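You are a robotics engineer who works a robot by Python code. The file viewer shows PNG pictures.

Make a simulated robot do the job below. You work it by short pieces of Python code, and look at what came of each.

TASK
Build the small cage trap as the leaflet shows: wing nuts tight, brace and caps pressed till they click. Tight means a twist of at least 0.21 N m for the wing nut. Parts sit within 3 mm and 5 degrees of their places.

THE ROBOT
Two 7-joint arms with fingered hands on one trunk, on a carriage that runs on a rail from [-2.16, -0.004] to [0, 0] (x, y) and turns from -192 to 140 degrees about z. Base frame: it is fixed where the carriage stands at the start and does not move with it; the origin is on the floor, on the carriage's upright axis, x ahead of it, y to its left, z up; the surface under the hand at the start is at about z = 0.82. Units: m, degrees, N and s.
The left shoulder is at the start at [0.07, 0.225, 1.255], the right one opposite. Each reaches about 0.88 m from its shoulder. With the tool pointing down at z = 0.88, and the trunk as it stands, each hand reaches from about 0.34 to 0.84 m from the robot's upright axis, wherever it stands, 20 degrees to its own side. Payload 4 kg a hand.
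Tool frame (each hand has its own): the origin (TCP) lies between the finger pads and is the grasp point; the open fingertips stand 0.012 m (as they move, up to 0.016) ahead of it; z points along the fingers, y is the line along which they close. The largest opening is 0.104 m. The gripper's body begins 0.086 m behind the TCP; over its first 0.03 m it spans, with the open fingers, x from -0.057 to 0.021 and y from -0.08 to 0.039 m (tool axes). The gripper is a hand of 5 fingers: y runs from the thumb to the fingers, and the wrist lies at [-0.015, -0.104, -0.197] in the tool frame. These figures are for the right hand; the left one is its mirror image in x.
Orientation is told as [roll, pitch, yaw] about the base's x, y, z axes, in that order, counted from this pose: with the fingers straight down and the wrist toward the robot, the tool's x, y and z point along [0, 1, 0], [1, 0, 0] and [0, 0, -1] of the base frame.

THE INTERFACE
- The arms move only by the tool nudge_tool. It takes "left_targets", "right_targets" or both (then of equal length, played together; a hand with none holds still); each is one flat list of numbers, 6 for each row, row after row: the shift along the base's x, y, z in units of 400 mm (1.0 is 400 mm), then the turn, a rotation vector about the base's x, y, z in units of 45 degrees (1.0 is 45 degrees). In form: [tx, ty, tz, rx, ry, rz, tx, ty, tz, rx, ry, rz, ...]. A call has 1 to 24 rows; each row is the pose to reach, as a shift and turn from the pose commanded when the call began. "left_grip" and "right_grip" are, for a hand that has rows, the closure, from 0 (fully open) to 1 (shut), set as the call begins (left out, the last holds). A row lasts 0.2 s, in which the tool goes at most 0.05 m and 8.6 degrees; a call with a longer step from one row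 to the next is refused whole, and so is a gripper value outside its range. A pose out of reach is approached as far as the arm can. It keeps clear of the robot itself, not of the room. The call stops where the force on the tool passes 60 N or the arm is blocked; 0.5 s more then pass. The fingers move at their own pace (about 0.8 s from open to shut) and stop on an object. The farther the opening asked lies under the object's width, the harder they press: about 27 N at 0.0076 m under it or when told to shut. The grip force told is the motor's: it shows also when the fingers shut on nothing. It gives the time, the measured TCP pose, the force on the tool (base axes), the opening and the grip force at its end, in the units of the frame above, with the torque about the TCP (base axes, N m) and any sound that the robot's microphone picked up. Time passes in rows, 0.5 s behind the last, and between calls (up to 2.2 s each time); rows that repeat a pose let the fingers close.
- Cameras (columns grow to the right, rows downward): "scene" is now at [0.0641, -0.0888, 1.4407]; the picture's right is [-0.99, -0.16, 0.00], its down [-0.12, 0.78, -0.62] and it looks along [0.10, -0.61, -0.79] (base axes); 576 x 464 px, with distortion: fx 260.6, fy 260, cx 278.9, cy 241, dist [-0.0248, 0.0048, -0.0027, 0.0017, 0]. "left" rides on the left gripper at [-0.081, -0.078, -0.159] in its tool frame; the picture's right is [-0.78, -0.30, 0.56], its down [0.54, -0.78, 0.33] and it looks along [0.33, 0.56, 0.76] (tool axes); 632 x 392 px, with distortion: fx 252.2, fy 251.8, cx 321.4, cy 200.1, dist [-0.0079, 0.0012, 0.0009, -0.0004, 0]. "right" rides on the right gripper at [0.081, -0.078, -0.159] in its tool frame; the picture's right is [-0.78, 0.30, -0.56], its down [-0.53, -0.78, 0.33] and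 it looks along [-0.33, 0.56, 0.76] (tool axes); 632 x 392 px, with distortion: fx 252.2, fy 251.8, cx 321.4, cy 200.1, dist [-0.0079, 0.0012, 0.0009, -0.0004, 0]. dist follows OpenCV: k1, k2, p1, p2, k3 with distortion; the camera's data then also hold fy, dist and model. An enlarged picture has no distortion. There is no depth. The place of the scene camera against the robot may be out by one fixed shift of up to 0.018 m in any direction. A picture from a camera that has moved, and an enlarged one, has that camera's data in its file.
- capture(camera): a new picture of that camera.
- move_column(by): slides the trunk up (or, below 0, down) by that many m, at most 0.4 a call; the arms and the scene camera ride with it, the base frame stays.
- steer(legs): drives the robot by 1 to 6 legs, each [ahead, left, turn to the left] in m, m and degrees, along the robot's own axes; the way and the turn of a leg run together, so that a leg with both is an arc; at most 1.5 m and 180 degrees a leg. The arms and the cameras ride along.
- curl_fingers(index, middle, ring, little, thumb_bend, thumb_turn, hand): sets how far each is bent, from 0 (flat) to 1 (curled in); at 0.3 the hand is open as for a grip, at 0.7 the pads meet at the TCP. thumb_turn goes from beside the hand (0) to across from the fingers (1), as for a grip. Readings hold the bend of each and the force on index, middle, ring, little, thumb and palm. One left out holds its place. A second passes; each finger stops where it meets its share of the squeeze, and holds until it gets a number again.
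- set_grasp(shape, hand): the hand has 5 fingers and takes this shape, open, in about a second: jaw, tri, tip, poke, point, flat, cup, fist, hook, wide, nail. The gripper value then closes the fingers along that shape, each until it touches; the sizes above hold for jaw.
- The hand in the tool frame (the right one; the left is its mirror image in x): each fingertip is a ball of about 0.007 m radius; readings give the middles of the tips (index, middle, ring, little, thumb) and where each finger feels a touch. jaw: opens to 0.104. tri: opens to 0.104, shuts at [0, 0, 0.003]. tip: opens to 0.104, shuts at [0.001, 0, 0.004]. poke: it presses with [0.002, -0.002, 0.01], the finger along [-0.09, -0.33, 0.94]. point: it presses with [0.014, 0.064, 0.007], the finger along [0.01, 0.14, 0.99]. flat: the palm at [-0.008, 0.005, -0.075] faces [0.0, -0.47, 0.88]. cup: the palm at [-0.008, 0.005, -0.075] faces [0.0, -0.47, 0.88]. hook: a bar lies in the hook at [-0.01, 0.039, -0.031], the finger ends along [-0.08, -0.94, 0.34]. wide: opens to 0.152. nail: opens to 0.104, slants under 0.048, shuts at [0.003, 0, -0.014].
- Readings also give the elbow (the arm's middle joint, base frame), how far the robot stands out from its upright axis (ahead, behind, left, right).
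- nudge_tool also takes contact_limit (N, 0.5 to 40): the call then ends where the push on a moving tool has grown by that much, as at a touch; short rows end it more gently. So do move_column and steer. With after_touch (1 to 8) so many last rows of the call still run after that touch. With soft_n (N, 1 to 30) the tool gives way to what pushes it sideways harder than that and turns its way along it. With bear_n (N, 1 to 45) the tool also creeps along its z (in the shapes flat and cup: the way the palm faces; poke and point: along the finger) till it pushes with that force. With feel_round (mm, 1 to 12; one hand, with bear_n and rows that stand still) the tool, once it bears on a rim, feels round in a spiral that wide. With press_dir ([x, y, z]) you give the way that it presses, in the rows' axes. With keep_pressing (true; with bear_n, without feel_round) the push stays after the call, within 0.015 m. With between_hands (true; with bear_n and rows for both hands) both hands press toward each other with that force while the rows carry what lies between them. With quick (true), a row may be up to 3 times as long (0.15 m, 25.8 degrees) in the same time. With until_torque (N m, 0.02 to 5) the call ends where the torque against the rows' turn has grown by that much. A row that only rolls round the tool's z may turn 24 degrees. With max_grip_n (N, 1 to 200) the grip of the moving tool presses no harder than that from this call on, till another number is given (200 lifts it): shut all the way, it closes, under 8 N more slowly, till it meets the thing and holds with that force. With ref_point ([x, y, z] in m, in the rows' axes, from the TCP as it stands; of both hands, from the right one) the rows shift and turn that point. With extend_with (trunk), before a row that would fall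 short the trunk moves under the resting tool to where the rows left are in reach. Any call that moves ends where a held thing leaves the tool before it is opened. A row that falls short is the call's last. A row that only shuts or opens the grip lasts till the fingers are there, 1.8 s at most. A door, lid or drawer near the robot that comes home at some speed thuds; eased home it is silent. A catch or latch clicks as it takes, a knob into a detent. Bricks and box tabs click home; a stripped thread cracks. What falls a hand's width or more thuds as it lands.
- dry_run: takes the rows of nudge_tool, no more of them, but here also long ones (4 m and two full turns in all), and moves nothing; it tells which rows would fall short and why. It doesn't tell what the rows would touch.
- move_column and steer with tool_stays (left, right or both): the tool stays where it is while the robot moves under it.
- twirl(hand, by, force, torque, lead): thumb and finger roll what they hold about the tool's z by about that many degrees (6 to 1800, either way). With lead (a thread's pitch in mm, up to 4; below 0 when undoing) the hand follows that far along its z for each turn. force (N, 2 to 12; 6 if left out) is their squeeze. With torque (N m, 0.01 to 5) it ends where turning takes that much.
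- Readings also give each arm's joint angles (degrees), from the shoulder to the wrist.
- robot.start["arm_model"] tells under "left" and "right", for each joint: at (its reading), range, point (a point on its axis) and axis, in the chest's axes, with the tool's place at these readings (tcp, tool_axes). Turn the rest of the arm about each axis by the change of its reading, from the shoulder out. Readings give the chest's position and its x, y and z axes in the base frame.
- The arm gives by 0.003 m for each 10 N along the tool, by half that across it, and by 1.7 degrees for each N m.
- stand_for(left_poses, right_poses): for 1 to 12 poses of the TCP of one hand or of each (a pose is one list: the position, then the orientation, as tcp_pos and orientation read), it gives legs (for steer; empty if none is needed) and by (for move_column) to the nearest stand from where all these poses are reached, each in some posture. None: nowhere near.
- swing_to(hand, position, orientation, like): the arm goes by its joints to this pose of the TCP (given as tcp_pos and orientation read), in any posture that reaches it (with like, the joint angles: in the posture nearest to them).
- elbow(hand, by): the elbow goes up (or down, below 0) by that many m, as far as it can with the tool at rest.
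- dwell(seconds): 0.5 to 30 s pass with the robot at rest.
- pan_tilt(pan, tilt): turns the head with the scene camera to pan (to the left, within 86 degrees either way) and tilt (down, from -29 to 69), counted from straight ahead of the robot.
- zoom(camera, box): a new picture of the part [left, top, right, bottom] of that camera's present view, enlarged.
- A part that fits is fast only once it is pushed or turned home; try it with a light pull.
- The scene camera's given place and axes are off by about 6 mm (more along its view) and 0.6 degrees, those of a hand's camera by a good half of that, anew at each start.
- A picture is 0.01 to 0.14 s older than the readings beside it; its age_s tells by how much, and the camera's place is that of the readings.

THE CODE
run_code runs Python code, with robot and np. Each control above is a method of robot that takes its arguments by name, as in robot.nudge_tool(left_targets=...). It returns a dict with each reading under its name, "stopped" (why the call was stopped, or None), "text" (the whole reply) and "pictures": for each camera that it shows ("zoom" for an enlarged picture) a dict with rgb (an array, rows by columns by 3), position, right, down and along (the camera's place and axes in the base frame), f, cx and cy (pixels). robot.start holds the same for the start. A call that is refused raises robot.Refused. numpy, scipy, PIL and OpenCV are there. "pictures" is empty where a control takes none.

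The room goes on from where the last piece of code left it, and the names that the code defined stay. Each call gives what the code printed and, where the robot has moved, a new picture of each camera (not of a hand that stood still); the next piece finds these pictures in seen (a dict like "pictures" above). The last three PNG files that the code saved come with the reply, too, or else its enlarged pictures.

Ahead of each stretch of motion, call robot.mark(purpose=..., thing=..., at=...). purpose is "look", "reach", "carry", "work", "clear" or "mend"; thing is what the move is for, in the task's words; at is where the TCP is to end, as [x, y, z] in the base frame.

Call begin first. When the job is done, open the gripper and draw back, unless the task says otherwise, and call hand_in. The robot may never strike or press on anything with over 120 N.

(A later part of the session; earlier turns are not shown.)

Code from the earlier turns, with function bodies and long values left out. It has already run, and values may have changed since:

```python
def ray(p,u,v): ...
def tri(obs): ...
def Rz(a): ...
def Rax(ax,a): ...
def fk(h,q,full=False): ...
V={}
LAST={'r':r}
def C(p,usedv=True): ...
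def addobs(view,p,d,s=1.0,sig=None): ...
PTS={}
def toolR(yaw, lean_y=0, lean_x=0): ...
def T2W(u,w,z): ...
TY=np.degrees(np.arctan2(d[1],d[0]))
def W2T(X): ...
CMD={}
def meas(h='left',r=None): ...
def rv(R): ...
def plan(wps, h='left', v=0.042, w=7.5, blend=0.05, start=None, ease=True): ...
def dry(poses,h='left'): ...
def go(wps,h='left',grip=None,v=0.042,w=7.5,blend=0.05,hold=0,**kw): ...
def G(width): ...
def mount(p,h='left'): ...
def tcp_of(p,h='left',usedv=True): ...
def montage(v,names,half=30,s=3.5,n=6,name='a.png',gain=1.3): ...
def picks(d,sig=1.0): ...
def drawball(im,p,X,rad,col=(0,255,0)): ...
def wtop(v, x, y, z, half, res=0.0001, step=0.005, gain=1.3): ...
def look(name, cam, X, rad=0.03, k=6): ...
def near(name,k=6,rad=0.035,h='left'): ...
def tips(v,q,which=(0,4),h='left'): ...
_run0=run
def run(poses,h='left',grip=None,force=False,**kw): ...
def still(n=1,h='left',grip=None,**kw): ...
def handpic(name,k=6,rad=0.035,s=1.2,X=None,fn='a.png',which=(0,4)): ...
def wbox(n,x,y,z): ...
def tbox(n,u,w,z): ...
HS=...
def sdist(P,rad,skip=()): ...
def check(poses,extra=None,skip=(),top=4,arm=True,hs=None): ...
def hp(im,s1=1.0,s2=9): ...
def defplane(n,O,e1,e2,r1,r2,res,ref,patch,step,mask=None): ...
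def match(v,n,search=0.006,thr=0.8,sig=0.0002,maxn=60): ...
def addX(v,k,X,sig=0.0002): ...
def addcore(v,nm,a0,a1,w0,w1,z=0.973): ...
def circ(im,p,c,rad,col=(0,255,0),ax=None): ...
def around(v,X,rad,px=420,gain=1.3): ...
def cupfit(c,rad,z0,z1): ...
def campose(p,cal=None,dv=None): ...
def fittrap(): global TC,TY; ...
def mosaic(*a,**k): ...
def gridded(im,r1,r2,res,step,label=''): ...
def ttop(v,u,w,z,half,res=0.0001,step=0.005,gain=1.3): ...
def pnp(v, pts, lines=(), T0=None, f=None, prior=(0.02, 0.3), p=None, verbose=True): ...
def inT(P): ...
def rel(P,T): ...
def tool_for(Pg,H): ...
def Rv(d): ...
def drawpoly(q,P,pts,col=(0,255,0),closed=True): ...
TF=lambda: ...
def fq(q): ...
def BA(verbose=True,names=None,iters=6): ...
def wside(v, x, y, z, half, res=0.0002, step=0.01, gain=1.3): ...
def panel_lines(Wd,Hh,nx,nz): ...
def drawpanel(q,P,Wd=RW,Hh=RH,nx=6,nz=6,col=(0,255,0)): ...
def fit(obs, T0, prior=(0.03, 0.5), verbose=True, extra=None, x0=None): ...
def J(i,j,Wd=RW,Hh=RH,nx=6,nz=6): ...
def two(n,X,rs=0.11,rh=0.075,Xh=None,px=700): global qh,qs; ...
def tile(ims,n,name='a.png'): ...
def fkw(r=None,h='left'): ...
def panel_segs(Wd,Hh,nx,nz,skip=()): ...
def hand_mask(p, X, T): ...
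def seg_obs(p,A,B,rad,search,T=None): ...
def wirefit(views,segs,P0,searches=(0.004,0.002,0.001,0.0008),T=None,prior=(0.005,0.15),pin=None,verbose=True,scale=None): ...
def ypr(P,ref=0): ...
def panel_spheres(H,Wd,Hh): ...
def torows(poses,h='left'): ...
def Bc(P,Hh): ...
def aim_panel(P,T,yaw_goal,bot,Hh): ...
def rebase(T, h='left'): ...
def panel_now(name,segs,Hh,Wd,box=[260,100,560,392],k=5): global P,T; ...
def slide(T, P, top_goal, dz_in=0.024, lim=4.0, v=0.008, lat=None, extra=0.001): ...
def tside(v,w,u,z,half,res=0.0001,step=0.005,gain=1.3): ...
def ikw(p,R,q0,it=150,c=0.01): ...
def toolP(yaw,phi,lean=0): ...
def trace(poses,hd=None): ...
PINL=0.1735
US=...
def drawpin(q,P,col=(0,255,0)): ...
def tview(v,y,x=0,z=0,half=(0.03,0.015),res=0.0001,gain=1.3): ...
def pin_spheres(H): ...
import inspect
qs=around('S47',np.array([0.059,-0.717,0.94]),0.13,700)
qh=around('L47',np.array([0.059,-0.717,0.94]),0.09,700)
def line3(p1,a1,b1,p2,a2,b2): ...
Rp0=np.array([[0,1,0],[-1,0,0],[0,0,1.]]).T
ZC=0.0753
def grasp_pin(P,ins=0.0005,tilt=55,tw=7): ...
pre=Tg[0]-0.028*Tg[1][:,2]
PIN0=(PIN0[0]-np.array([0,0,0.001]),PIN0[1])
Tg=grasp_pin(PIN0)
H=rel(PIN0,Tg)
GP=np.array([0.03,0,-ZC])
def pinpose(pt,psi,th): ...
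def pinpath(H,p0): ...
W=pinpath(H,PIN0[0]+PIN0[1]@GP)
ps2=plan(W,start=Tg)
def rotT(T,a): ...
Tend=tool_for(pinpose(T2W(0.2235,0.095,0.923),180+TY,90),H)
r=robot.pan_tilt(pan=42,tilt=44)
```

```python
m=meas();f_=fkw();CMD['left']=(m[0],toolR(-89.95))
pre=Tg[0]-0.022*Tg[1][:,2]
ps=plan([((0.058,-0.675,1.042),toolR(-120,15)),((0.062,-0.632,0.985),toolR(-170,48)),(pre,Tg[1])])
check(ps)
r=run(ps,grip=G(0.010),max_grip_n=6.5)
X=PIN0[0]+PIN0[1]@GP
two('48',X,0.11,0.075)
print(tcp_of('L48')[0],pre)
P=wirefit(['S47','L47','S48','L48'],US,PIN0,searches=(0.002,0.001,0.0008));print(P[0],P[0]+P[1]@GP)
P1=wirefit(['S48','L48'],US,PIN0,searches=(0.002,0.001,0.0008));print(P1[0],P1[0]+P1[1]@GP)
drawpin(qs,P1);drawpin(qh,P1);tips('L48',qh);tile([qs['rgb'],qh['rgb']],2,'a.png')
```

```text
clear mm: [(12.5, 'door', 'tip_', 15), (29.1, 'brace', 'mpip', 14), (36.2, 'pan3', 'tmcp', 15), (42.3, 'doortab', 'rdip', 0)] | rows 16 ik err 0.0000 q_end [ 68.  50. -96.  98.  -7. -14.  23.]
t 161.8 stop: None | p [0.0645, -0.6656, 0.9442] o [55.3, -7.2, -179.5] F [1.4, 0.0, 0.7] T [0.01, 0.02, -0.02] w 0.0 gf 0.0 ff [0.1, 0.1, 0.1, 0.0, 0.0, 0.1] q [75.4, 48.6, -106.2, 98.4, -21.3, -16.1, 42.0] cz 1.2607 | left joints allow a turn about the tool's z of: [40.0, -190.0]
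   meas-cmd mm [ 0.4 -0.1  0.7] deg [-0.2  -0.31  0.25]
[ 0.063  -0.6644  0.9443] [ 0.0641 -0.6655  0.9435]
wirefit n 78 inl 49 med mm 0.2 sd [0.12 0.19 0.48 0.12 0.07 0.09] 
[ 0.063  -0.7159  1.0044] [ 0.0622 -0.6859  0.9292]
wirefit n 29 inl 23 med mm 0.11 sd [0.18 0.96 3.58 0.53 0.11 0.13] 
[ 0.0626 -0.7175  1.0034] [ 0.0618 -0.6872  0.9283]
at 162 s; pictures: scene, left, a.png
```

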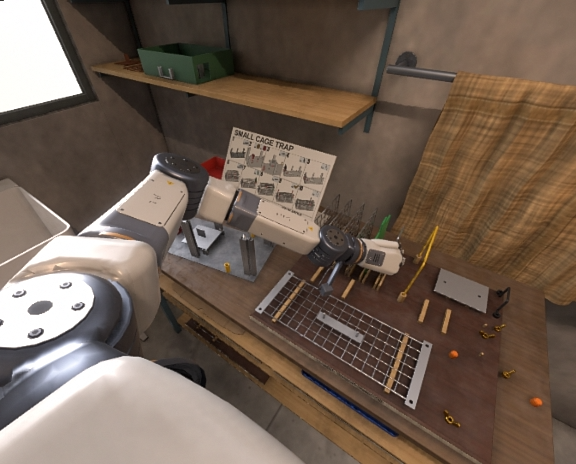

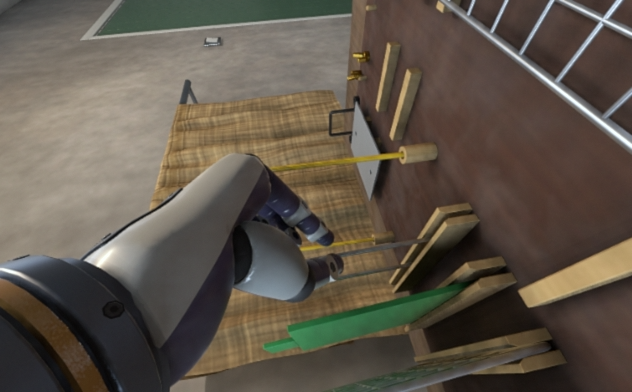

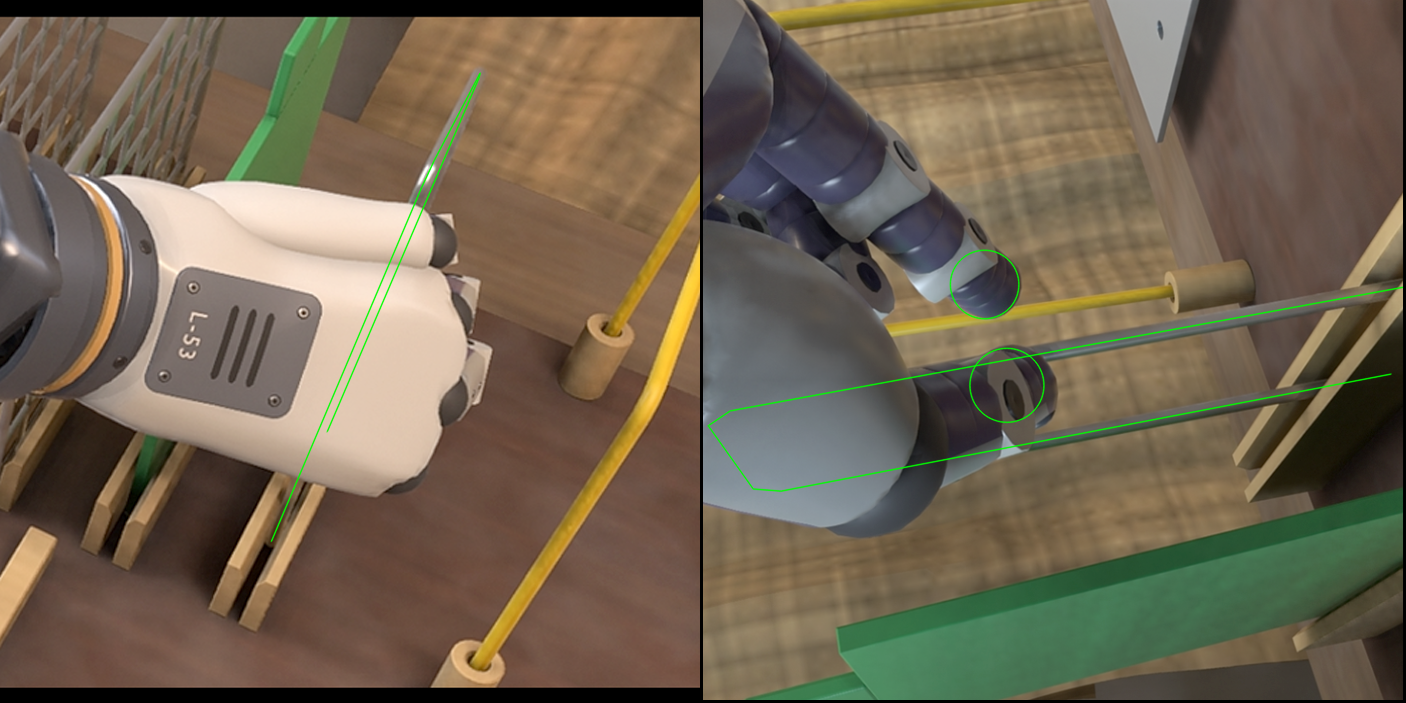

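```python
print(LAST['r']['left_fingertips'],fkw()[0])
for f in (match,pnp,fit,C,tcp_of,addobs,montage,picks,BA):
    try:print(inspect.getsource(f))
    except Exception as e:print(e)
print({k:np.round(v,4).tolist() for k,v in PTS.items()})
```

```text
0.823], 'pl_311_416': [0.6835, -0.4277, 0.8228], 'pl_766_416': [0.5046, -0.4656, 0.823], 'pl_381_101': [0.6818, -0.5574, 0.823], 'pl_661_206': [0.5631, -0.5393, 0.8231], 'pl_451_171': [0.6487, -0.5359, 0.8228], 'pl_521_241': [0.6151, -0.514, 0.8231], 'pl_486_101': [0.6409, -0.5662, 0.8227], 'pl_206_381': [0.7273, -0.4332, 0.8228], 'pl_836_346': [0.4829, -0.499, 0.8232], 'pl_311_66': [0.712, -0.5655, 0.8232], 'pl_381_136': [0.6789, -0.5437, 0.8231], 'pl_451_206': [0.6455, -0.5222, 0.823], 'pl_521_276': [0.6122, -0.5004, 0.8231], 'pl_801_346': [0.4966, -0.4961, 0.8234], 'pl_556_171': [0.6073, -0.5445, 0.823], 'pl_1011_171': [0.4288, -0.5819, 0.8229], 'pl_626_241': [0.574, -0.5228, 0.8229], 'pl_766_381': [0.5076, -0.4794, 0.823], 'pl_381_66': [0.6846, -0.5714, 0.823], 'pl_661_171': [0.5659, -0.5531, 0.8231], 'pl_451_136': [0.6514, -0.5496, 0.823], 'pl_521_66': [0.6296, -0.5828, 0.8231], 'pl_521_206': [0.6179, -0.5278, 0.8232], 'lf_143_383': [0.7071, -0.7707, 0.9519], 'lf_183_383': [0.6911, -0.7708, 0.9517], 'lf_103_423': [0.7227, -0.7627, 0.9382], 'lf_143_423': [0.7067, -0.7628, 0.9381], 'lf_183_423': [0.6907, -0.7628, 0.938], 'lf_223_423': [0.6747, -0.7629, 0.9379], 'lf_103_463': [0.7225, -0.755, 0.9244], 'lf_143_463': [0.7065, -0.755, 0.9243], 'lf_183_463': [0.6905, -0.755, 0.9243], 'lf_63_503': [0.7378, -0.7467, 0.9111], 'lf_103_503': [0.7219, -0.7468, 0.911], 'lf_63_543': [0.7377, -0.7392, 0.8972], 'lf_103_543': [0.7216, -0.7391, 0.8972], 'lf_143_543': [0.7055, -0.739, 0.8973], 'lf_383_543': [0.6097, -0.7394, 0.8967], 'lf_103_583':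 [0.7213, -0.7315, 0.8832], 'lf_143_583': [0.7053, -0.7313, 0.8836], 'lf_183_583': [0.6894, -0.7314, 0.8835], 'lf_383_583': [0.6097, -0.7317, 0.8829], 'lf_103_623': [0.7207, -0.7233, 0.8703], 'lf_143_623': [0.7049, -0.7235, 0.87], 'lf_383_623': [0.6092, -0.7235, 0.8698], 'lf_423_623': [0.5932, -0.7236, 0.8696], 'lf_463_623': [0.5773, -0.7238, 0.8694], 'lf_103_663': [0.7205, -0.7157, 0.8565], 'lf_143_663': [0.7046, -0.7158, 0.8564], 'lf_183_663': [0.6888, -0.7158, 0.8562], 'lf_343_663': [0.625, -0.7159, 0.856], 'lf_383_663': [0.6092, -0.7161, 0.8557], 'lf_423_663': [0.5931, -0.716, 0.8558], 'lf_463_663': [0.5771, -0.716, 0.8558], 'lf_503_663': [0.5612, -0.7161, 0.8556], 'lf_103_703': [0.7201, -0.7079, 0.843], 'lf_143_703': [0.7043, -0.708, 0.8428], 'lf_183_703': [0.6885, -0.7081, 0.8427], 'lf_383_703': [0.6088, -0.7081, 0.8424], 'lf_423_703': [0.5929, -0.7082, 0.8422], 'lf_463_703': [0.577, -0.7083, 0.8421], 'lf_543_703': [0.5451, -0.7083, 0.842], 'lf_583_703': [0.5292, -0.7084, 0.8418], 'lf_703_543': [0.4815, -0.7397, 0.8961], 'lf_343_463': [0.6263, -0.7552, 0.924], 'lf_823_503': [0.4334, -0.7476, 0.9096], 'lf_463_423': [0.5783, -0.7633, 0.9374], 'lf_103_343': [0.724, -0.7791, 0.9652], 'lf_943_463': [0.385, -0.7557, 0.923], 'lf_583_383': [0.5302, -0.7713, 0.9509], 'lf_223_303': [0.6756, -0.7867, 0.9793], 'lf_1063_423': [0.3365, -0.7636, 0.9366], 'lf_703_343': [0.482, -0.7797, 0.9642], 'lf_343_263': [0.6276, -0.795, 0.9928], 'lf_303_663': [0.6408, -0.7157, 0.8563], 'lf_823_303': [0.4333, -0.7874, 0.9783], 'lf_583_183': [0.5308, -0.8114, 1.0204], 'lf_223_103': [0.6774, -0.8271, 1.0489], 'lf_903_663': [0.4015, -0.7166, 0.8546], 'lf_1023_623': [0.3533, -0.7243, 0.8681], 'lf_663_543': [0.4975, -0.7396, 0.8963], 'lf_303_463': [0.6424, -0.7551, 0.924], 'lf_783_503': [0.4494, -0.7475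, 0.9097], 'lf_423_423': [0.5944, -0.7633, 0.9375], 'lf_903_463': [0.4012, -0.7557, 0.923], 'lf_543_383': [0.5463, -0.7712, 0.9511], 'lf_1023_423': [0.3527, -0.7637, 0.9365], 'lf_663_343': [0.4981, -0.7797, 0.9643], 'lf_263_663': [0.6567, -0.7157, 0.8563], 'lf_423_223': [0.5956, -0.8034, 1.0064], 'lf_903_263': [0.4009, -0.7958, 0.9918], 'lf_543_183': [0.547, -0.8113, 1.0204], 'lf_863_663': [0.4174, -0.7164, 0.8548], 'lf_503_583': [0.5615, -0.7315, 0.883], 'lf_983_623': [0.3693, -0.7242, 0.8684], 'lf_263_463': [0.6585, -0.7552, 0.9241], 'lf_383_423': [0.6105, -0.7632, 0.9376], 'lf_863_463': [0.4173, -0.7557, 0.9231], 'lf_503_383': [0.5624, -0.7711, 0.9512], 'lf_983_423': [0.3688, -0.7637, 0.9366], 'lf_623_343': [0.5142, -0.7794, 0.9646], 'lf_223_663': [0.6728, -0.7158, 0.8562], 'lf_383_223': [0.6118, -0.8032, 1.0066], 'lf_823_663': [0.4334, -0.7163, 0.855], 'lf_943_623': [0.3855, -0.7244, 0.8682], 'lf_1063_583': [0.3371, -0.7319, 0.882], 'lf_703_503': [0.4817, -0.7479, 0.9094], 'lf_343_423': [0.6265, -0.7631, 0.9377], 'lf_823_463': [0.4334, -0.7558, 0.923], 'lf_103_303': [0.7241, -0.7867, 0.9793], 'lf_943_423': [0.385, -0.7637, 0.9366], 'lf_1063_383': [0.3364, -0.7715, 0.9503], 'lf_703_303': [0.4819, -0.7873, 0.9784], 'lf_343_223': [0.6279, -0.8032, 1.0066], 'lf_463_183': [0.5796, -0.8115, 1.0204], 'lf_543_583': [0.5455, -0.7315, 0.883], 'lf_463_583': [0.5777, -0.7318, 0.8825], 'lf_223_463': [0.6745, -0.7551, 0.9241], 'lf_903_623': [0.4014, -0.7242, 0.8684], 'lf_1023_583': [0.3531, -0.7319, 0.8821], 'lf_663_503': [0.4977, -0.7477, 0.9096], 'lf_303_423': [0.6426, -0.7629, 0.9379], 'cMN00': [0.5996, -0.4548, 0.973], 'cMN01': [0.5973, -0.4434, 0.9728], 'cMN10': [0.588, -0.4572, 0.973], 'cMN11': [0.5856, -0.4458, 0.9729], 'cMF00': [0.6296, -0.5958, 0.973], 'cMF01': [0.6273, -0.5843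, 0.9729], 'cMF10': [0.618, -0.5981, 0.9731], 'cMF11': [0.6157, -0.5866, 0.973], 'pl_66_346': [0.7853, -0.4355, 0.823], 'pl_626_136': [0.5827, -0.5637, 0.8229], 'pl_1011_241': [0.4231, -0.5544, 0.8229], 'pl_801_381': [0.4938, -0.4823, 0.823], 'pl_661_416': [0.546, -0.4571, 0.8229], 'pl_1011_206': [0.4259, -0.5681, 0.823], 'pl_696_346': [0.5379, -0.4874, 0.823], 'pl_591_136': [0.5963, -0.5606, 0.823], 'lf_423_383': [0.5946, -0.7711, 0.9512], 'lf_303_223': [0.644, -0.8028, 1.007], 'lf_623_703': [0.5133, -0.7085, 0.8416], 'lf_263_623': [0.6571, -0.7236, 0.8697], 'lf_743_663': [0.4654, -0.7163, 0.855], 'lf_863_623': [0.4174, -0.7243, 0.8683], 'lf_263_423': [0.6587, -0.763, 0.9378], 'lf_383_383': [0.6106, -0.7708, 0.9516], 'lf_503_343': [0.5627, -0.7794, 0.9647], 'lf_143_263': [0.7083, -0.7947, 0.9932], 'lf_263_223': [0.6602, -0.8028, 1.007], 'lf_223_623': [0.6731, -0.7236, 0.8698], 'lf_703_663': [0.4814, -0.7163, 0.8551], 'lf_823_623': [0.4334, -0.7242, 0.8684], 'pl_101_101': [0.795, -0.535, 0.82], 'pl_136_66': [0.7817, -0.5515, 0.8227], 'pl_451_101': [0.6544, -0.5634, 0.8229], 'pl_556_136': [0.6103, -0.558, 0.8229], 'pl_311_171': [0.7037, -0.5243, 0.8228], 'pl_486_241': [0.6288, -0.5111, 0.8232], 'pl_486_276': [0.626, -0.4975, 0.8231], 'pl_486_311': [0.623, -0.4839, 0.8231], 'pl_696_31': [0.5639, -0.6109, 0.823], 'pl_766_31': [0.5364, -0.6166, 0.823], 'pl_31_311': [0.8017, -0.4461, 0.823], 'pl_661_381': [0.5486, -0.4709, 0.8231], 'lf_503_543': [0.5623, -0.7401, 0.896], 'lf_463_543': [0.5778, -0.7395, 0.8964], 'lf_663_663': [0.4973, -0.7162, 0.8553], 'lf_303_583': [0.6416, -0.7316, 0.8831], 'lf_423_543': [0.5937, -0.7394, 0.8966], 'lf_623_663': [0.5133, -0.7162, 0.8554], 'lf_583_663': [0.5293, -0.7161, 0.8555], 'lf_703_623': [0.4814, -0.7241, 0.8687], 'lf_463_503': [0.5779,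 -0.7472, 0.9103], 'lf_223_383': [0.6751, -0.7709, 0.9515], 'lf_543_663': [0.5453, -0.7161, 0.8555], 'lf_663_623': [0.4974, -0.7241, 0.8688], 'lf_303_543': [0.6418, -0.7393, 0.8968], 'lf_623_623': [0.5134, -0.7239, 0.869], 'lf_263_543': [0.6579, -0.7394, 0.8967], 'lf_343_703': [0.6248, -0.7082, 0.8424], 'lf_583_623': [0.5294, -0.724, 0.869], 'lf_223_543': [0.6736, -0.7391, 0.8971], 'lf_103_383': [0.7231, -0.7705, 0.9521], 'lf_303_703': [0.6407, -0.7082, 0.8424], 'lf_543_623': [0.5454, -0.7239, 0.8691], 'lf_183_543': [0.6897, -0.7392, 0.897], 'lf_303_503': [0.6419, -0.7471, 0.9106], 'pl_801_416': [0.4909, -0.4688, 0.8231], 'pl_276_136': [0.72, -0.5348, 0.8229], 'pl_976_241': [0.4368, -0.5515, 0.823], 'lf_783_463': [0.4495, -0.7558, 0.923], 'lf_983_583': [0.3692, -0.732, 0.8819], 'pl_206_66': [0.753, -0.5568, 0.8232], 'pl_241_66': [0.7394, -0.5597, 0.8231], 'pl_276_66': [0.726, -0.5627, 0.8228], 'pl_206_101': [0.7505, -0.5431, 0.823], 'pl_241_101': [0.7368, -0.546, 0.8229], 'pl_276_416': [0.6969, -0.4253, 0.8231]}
at 162 s; pictures: none, as the robot has not moved
```

```python
print(LAST['r']['left_fingertips'],fkw()[0])
print([k for k in PTS if k[:3] not in('pl_','lf_')])
```

```text
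[[-0.0009, 0.0099, 0.0057], [0.0092, -0.0034, -0.0462], [0.0247, -0.007, -0.0555], [0.0359, -0.0076, -0.0614], [0.0001, -0.0126, 0.0024]] [ 0.0633 -0.6644  0.9442]
['pFN', 'pFF', 'pRN', 'sFN', 'sFF', 'sRN', 'sRF', 'kN', 'kF', 'h1', 'h2', 'h3', 'lfBR', 'scr', 'g1', 'g2', 'gA', 'gB', 'gC', 'gD', 'tA', 'tD', 'cap1', 'hn', 'tb1', 'tb2', 'spr', 'dr', 'ut1', 'ut2', 'w1', 'w2', 'h4', 'tB', 'tC', 'hf', 'drn', 'tcor', 'rs2', 'n1', 'n2', 'n3', 'cap2', 'dt1', 'dt2', 'br1', 'spr_old', 'cMN00', 'cMN01', 'cMN10', 'cMN11', 'cMF00', 'cMF01', 'cMF10', 'cMF11']
at 162 s; pictures: none, as the robot has not moved
```

```python
print(LAST['r']['left_bend'])
for k in('L28','L29','L32','L40','L45','L47','L48'):print(k,V[k]['rd']['left_bend'],V[k]['rd']['left_fingertips'][1:4])
T=tcp_of('L48')
look('L48m','left',T[0]+T[1]@np.array([0.01,0.005,-0.03]),0.04,6)
q=around('L48m',T[0]+T[1]@np.array([0.01,0.005,-0.03]),0.045,800,1.6)
for s in HS[:12]:drawball(q['rgb'],q,T[0]+T[1]@s[:3],s[3])
q2=around('S47',np.array([0.08,-0.72,1.05]),0.06,800,1.6);T47=tcp_of('L47')
for s in HS[:12]:drawball(q2['rgb'],q2,T47[0]+T47[1]@s[:3],s[3])
tile([q['rgb'],q2['rgb']],2,'a.png')
```

```text
[0.62, 0.93, 0.95, 0.96, 0.67, 1.0]
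L28 [0.7, 0.94, 0.96, 0.97, 0.7, 1.0] [[0.0098, -0.0039, -0.0491], [0.0255, -0.0068, -0.0575], [0.0359, -0.0077, -0.0636]]
L29 [0.69, 1.0, 1.0, 1.0, 0.7, 1.0] [[0.0095, -0.0029, -0.0592], [0.025, -0.0047, -0.0658], [0.0365, -0.006, -0.0713]]
L32 [0.7, 1.0, 1.0, 1.0, 0.7, 1.0] [[0.0076, -0.0027, -0.058], [0.025, -0.0047, -0.0658], [0.0365, -0.006, -0.0713]]
L40 [0.68, 0.97, 0.98, 0.99, 0.7, 1.0] [[0.0087, -0.0039, -0.0526], [0.025, -0.0076, -0.0596], [0.035, -0.0078, -0.0658]]
L45 [0.42, 0.93, 0.95, 0.96, 0.43, 1.0] [[0.0091, -0.004, -0.0482], [0.0255, -0.0071, -0.055], [0.0358, -0.0076, -0.0621]]
L47 [0.65, 1.0, 1.0, 1.0, 0.62, 1.0] [[0.0093, -0.0022, -0.0593], [0.0246, -0.0034, -0.0658], [0.0375, -0.0057, -0.0714]]
L48 [0.62, 0.93, 0.95, 0.96, 0.67, 1.0] [[0.0092, -0.0034, -0.0462], [0.0247, -0.007, -0.0555], [0.0359, -0.0076, -0.0614]]
at 164 s; pictures: a.png
```

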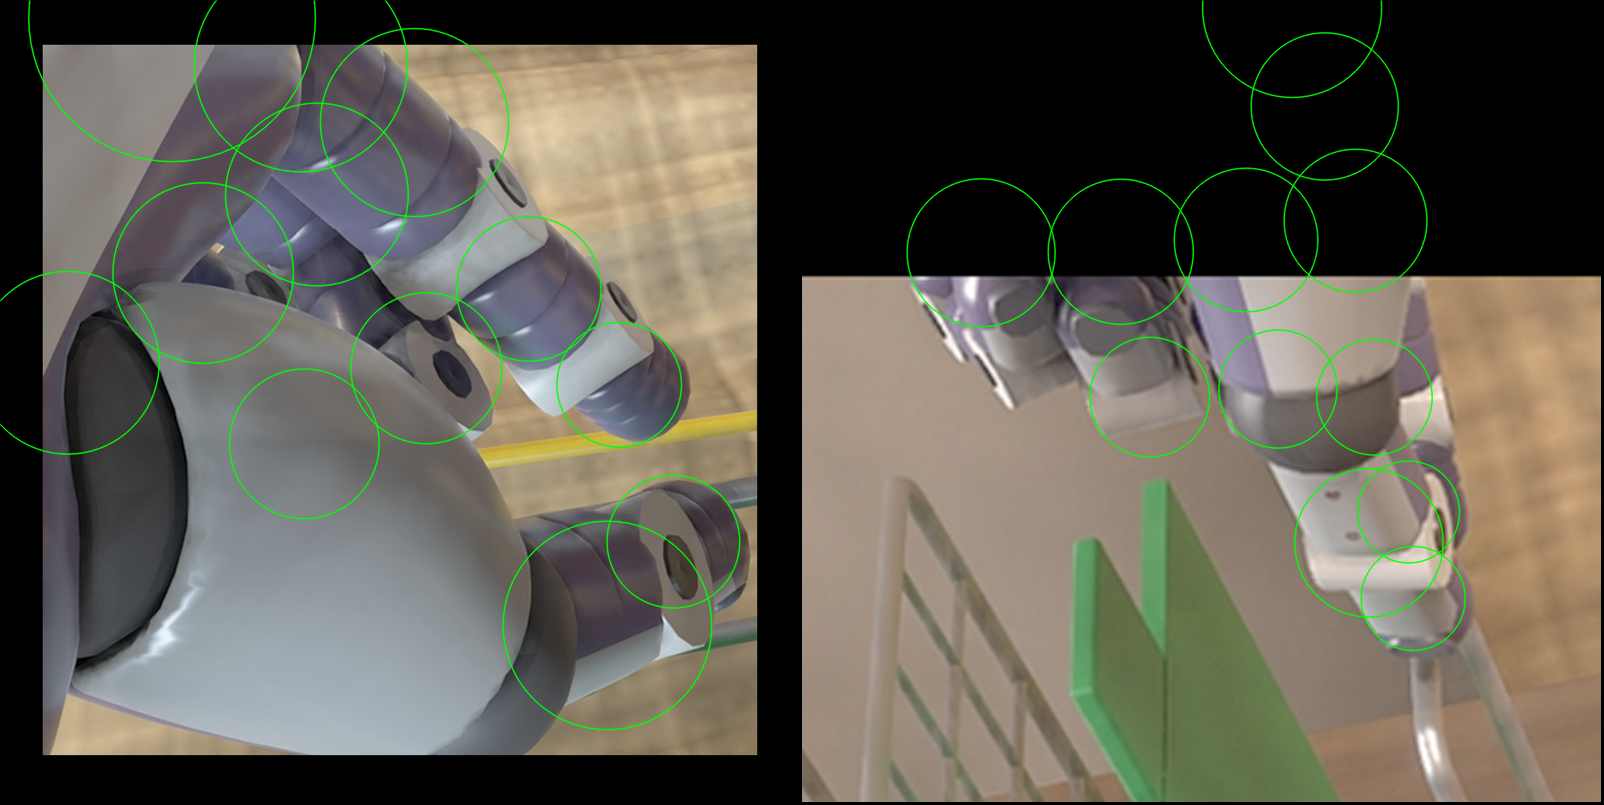

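```python
o,d=ray(q,452,375);ot=T[1].T@(o-T[0]);dt=T[1].T@d;print('mid DIP',ot+dt*(0.003-ot[0])/dt[0])
PIN0=(np.array([0.0628,-0.7165,1.003]),P[1])
print(PIN0[0]+PIN0[1]@GP)
Tg=grasp_pin(PIN0,ins=0.0006,tilt=60);H=rel(PIN0,Tg)
CMD['left']=(np.array([0.0635,-0.6647,0.9443]),CMD['left'][1])
ps=plan([(Tg[0],Tg[1],0.012)]);check(ps);print(Tg[0])
r=run(ps)
two('49',PIN0[0]+PIN0[1]@GP,0.11,0.04)
print(tcp_of('L49')[0],fkw()[0],LAST['r']['left_fingertips'])
drawpin(qs,PIN0);drawpin(qh,PIN0);tips('L49',qh);tile([qs['rgb'],qh['rgb']],2,'a.png')
```

```text
mid DIP [ 0.003   0.0045 -0.0292]
[ 0.062  -0.6865  0.9277]
clear mm: [(7.6, 'door', 'tip_', 2), (26.3, 'brace', 'ipip', 3), (33.7, 'pan3', 'tmcp', 3), (55.5, 'doortab', 'rdip', 3)] | rows 4 ik err 0.0000 q_end [ 64.  47. -95.  93. -31. -14.  42.]
[ 0.0623 -0.684   0.9302]
t 167.7 stop: None | p [0.0606, -0.6826, 0.9306] o [60.1, -7.3, -179.7] F [0.3, -0.1, 0.5] T [-0.02, 0.0, 0.0] w 0.0 gf 0.0 ff [0.0, 0.0, 0.0, 0.0, 0.0, 0.0] q [65.9, 46.9, -96.7, 93.4, -31.7, -15.3, 43.1] cz 1.2607 | left joints allow a turn about the tool's z of: [40.0, -170.0]
   meas-cmd mm [-1.7  1.4  0.4] deg [-0.12 -0.29  0.2 ]
[ 0.0624 -0.6825  0.9311] [ 0.0619 -0.6825  0.9311] [[-0.0009, 0.0099, 0.0057], [0.0092, -0.0034, -0.0462], [0.0247, -0.007, -0.0555], [0.0359, -0.0076, -0.0614], [0.0001, -0.0126, 0.0024]]
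at 168 s; pictures: scene, left, a.png
```

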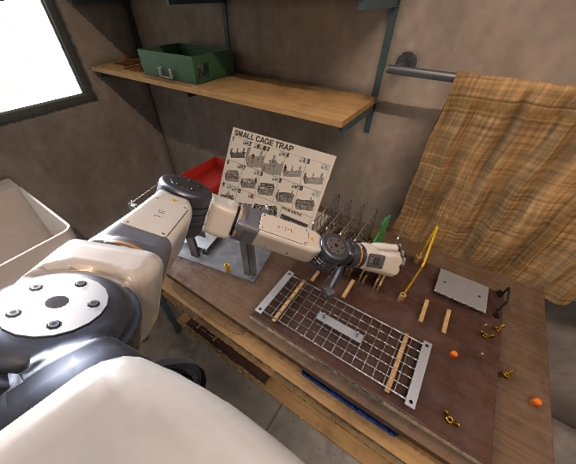

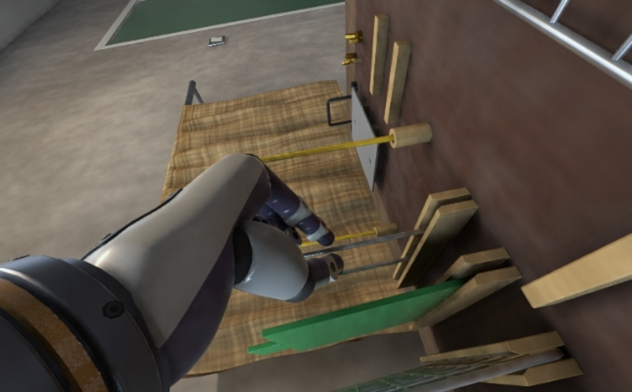

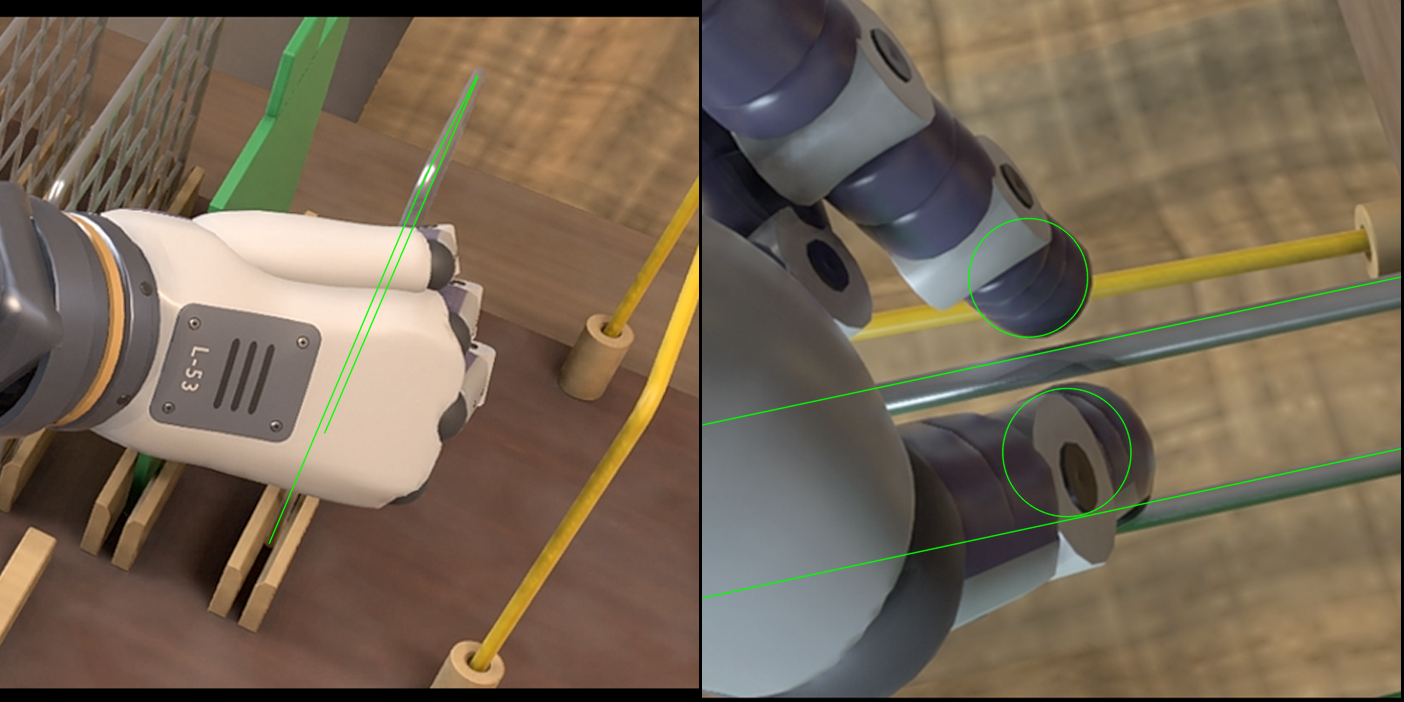

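```python
CMD['left']=(np.array([0.0614,-0.6825,0.9309]),CMD['left'][1])
Tc=(np.array([0.0621,-0.6843,0.9303]),Tg[1])
r=run([Tc,Tc])
r=run([Tc]*4,grip=1,max_grip_n=6.5)
print(r['left_fingertips'],r['left_bend'])
r=run([(Tc[0]+[0,0,0.003],Tc[1]),(Tc[0]+[0,0,0.006],Tc[1])])
print(r['left_fingertips'],r['left_bend'])
two('50',PIN0[0]+PIN0[1]@GP,0.11,0.085)
Pe=(PIN0[0]+[0,0,0.006],PIN0[1])
drawpin(qs,Pe);drawpin(qh,Pe);tips('L50',qh);tile([qs['rgb'],qh['rgb']],2,'a.png')
```

```text
t 170.9 stop: None | p [0.0615, -0.6836, 0.9304] o [60.1, -7.3, -179.7] F [-0.4, 0.5, 0.1] T [0.03, -0.02, -0.01] w 0.0 gf 0.1 ff [0.0, 0.0, 0.0, 0.0, 0.1, 0.0] q [65.5, 46.9, -96.2, 92.9, -32.1, -14.9, 43.3] cz 1.2607 | left joints allow a turn about the tool's z of: [40.0, -160.0]
   meas-cmd mm [-0.6  0.7  0.1] deg [-0.12 -0.29  0.2 ]
t 172.3 stop: None | p [0.0601, -0.6844, 0.9303] o [60.1, -7.3, -179.7] F [-1.7, -0.8, 1.4] T [-0.01, 0.0, 0.02] w 0.0 gf 4.3 ff [6.6, 0.0, 0.0, 0.0, 4.1, 0.0] q [65.5, 46.8, -96.2, 92.8, -32.1, -14.8, 43.3] cz 1.2607 | left joints allow a turn about the tool's z of: [40.0, -160.0]
   meas-cmd mm [-2.  -0.1  0. ] deg [-0.12 -0.29  0.2 ]
[[-0.0029, 0.004, 0.004], [0.0089, -0.0035, -0.0547], [0.0248, -0.0065, -0.0611], [0.0359, -0.008, -0.0675], [-0.0003, -0.0096, 0.0036]] [0.68, 0.98, 0.99, 1.0, 0.68, 1.0]
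t 173.2 stop: None | p [0.0633, -0.6874, 0.9375] o [60.1, -7.3, -179.7] F [-1.8, -1.8, -2.4] T [-0.08, -0.05, -0.01] w 0.0 gf 7.1 ff [5.4, 0.0, 0.0, 0.1, 4.5, 0.1] q [67.0, 47.0, -97.1, 93.2, -30.7, -14.9, 42.8] cz 1.2607 | left joints allow a turn about the tool's z of: [40.0, -170.0]
   meas-cmd mm [ 1.2 -3.1  1.2] deg [-0.12 -0.29  0.2 ]
[[-0.0024, 0.0021, 0.0023], [0.0081, -0.0016, -0.0582], [0.0251, -0.0054, -0.0649], [0.0369, -0.0048, -0.0699], [-0.0006, -0.0059, 0.0025]] [0.71, 1.0, 1.0, 1.0, 0.71, 1.0]
at 173 s; pictures: scene, left, a.png
```

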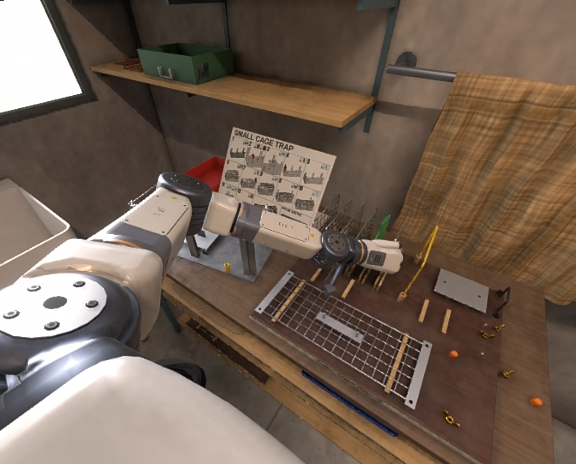

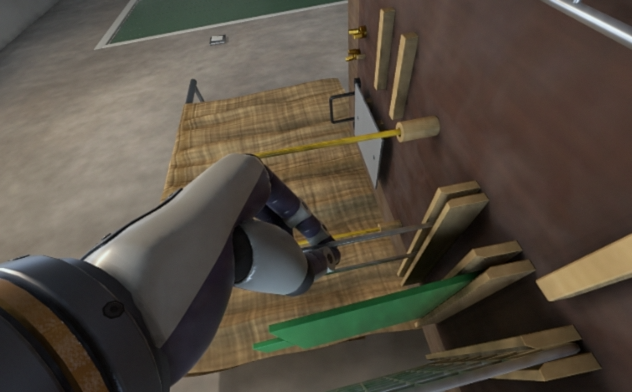

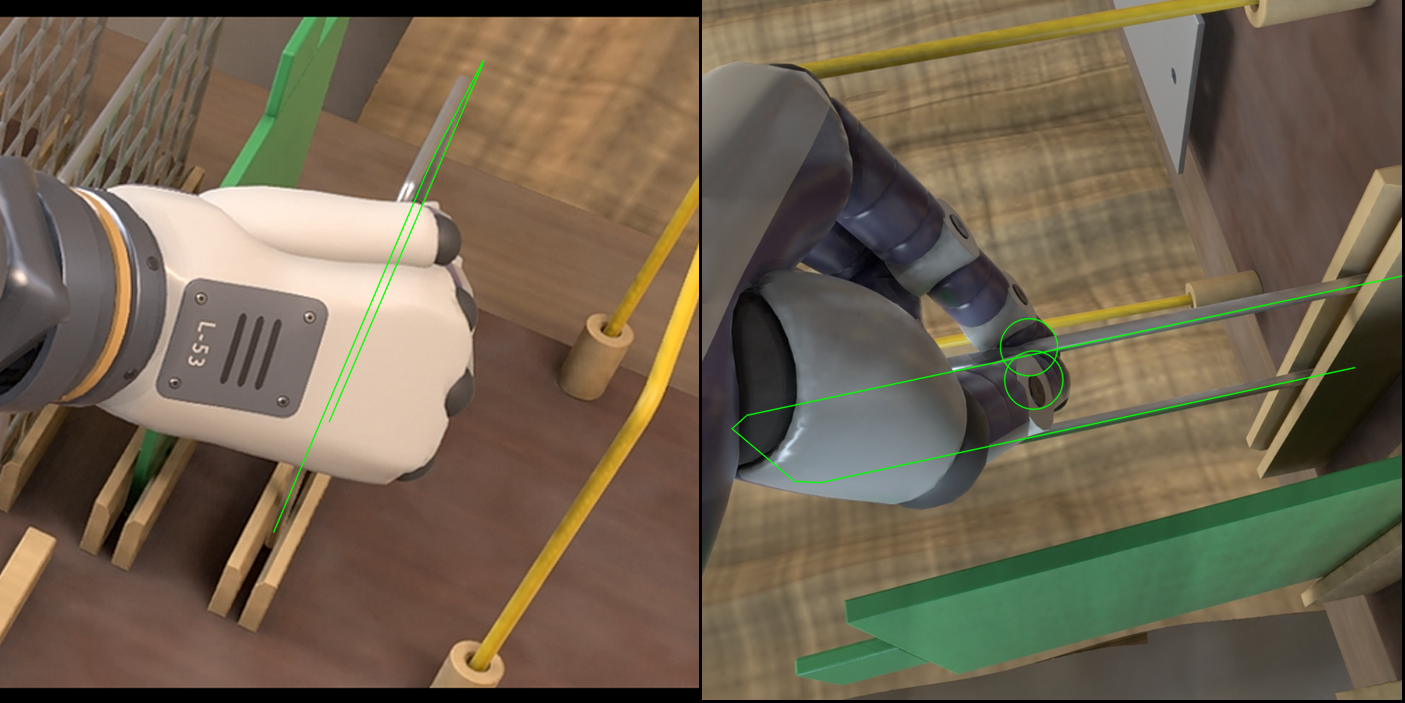

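```python
print(fkw()[0],tcp_of('L50')[0])
look('L51','left',[0.062,-0.715,0.838],0.05,6);look('S51','scene',[0.062,-0.70,0.84],0.05,6);look('S51t','scene',[0.065,-0.715,1.0],0.04,6)
a=around('L51',np.array([0.062,-0.715,0.838]),0.05,600,1.6);b=around('S51',np.array([0.062,-0.69,0.84]),0.05,600,1.6);c=around('S51t',np.array([0.065,-0.715,1.0]),0.04,600,1.5)
for q in(a,b,c):drawpin(q,PIN0)
d=around('L49',np.array([0.062,-0.715,0.838]),0.05,600,1.6);drawpin(d,PIN0)
e=around('S49',np.array([0.062,-0.69,0.84]),0.05,600,1.6);drawpin(e,PIN0)
f=around('S49',np.array([0.065,-0.715,1.0]),0.04,600,1.5);drawpin(f,PIN0)
tile([x['rgb'] for x in(a,b,c,d,e,f)],3,'a.png')
```

```text
[ 0.0633 -0.6874  0.9372] [ 0.0622 -0.6861  0.9361]
at 173 s; pictures: a.png
```

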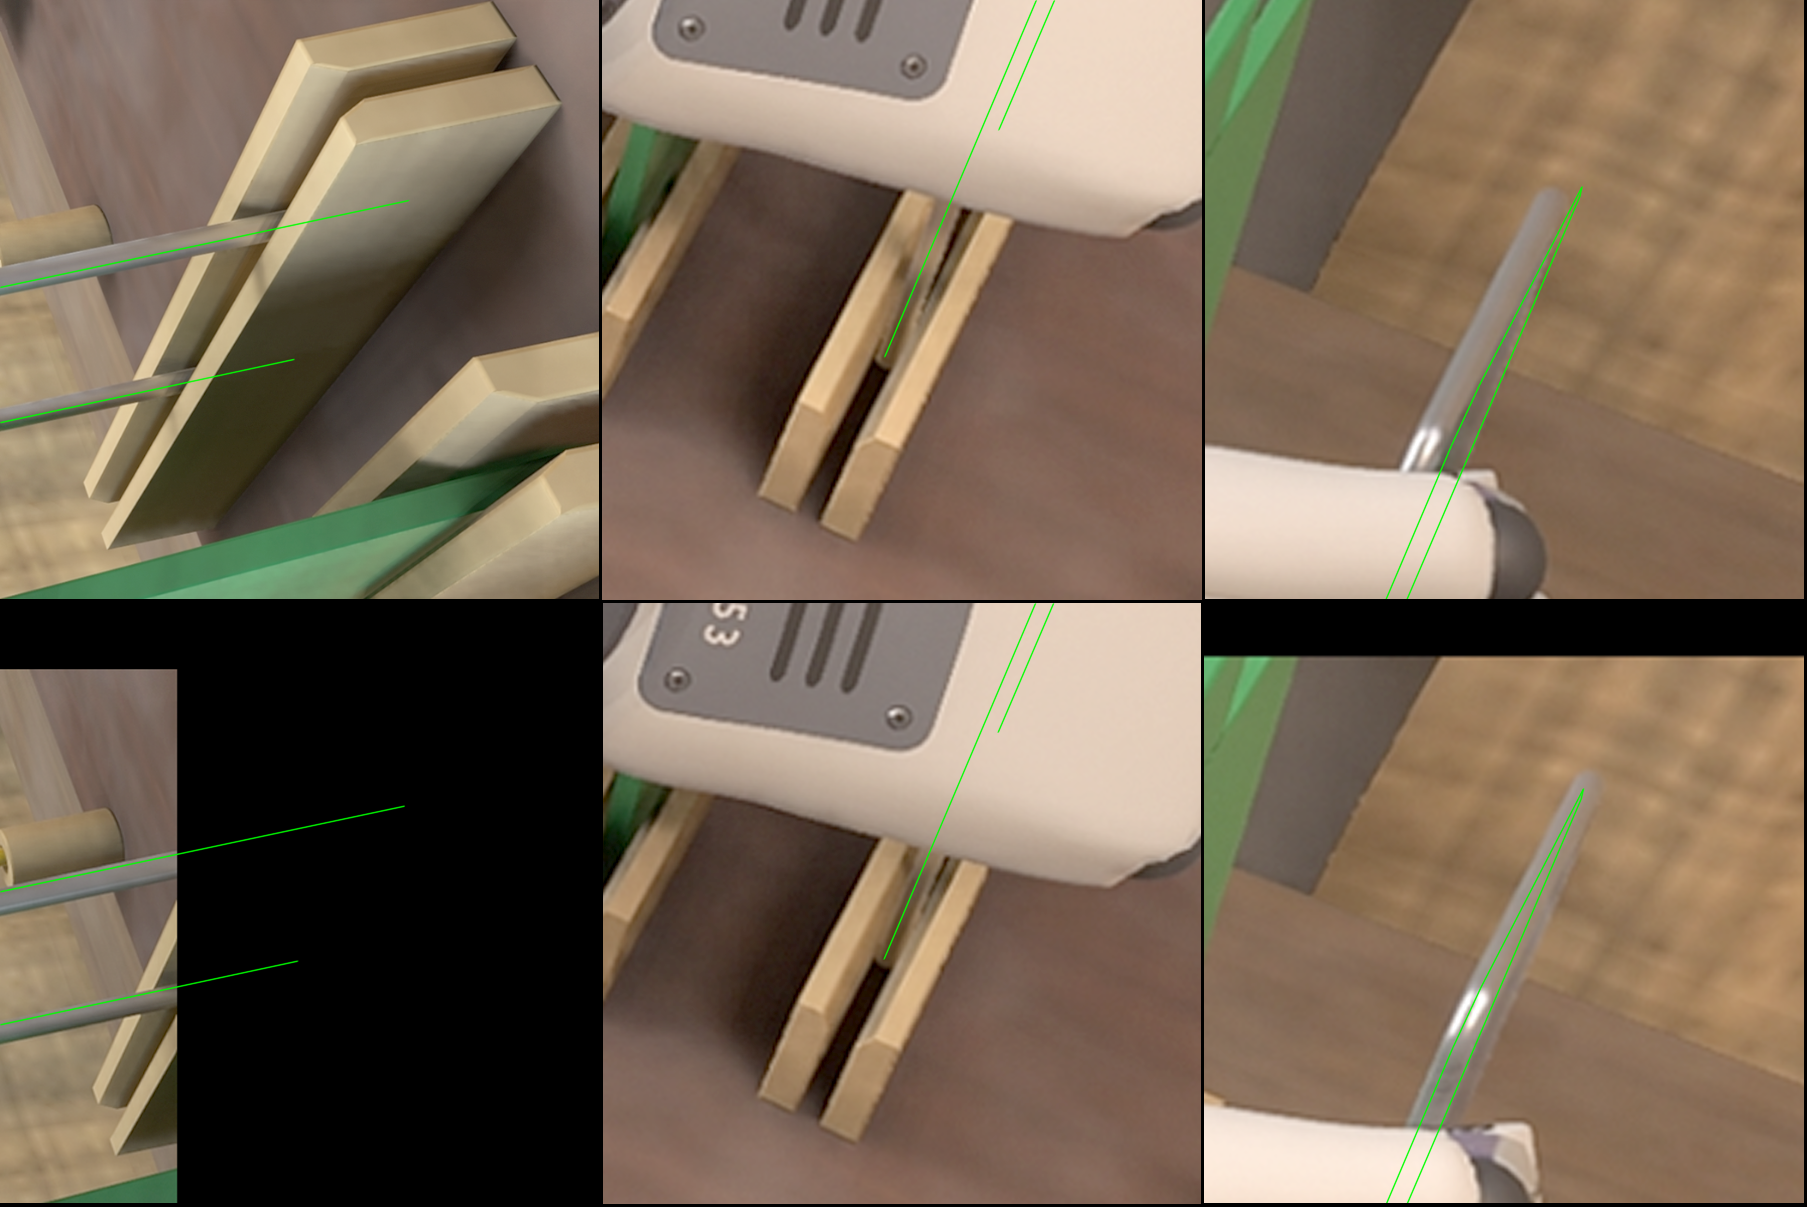

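```python
Pn=wirefit(['S50','L50','L51','S51','S51t'],US,(PIN0[0]+[0.003,0.003,0],Rax([0,1,0],1.2)@PIN0[1]),searches=(0.003,0.002,0.001,0.0008));print(Pn[0],np.degrees(rv(Pn[1]@Rp0.T)),Pn[0]+Pn[1]@GP,Pn[0]+Pn[1]@[0.03,0,-PINL])
A=around('L51',np.array([0.062,-0.668,0.843]),0.025,700,1.6);B=around('S51',np.array([0.062,-0.668,0.843]),0.025,700,1.6)
tile([A['rgb'],B['rgb']],2,'a.png')
print(fk('left',[65.5,46.8,-96.2,92.8,-32.1,-14.8,43.3])[0]@Rz(-97.3).T+LAST['r']['chest position'])
```

```text
wirefit n 45 inl 32 med mm 0.12 sd [0.09 0.64 0.39 0.34 0.06 0.1 ] 
[ 0.0653 -0.706   1.0011] [-3.9138  1.6989  0.1568] [ 0.0629 -0.6812  0.924 ] [ 0.06   -0.6879  0.826 ]
[ 0.0629 -0.685   0.9298]
at 173 s; pictures: a.png
```

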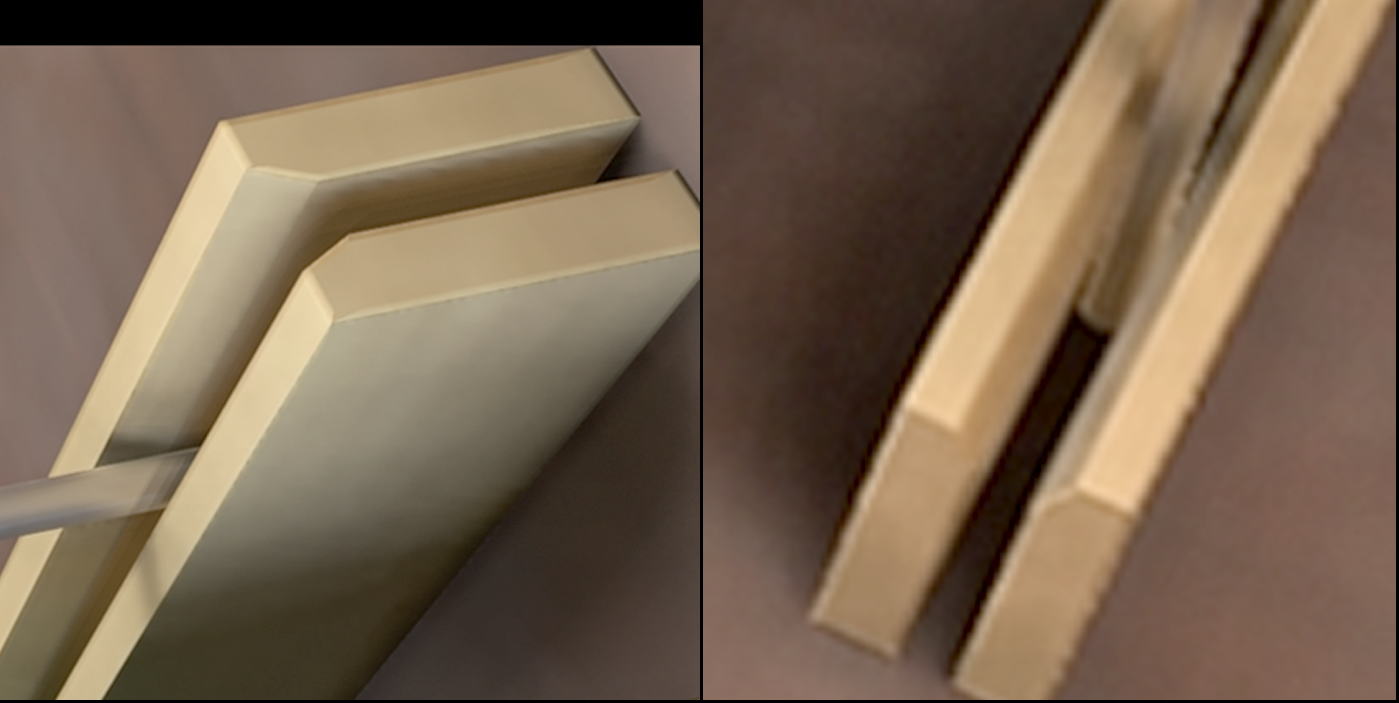

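```python
for n,a,b in[('-x out top',(220,124),(434,513)),('-x in top',(250,168),(378,487)),('-x cham',(316,181),(340,507)),('-x in bot',(639,117),(250,688)),('+x in top',(303,275),(257,432)),('+x out top',(333,320),(205,412)),('+x in bot',(677,171),(192,657))]:
    print(n,*tri([(A,*a),(B,*b)]))
```

```text
-x out top [ 0.0523 -0.6492  0.8535] [0.0006, 0.0006]
-x in top [ 0.0562 -0.6493  0.8532] [0.0005, 0.0005]
-x cham [ 0.0579 -0.6496  0.8494] [0.0006, 0.0006]
-x in bot [ 0.0583 -0.6492  0.8277] [0.0004, 0.0004]
+x in top [ 0.0648 -0.6489  0.8536] [0.0007, 0.0007]
+x out top [ 0.0685 -0.6488  0.8534] [0.0007, 0.0007]
+x in bot [ 0.0627 -0.6497  0.8273] [0.0004, 0.0004]
at 173 s; pictures: none, as the robot has not moved
```

```python
PIN1=(np.array([0.0604,-0.7175,1.003]),Rp0)
Tg=grasp_pin(PIN1,ins=0.0003,tilt=60);print(Tg[0])
CMD['left']=(np.array([0.0624,-0.6858,0.9364]),CMD['left'][1])
T0_=CMD['left']
r=run([T0_,((T0_[0]+Tg[0])/2,Tg[1]),Tg,Tg],grip=G(0.016))
two('52',PIN0[0]+PIN0[1]@GP,0.13,0.085)
print(tcp_of('L52')[0],fkw()[0],LAST['r']['left_fingertips'],r['left_bend'])
Pn=wirefit(['S52','L52'],US,(PIN1[0]+[0.002,0,0],Rax([0,1,0],0.7)@Rp0),searches=(0.003,0.002,0.001,0.0008),prior=(0.003,0.02));print(Pn[0],np.degrees(rv(Pn[1]@Rp0.T)),Pn[0]+Pn[1]@GP,Pn[0]+Pn[1]@[0.03,0,-PINL])
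drawpin(qs,Pn);drawpin(qh,Pn);tips('L52',qh);tile([qs['rgb'],qh['rgb']],2,'a.png')
```

```text
[ 0.0607 -0.6847  0.9302]
t 174.9 stop: None | p [0.0621, -0.6856, 0.9296] o [59.8, -6.8, -179.7] F [0.0, -0.6, 0.0] T [-0.03, 0.01, 0.03] w 0.0182 gf 0.1 ff [0.1, 0.0, 0.0, 0.0, 0.0, 0.0] q [67.2, 46.6, -98.1, 92.9, -31.4, -15.2, 43.7] cz 1.2603 | left joints allow a turn about the tool's z of: [40.0, -170.0]
   meas-cmd mm [ 1.4 -0.9 -0.6] deg [ 0.2  -0.2   0.28]
[ 0.0622 -0.6847  0.9302] [ 0.0625 -0.6852  0.9309] [[-0.0014, 0.0149, 0.0037], [0.0075, -0.0043, -0.048], [0.0245, -0.0074, -0.0556], [0.0361, -0.0081, -0.0625], [0.0004, -0.0158, 0.0036]] [0.63, 0.93, 0.95, 0.96, 0.64, 1.0]
wirefit n 30 inl 21 med mm 0.08 sd [0.11 0.71 0.75 0.4  0.08 0.12] 
[ 0.064  -0.7187  1.0038] [0.0752 1.0369 0.2348] [ 0.0625 -0.6886  0.9286] [ 0.0607 -0.6884  0.8304]
at 175 s; pictures: scene, left, a.png
```

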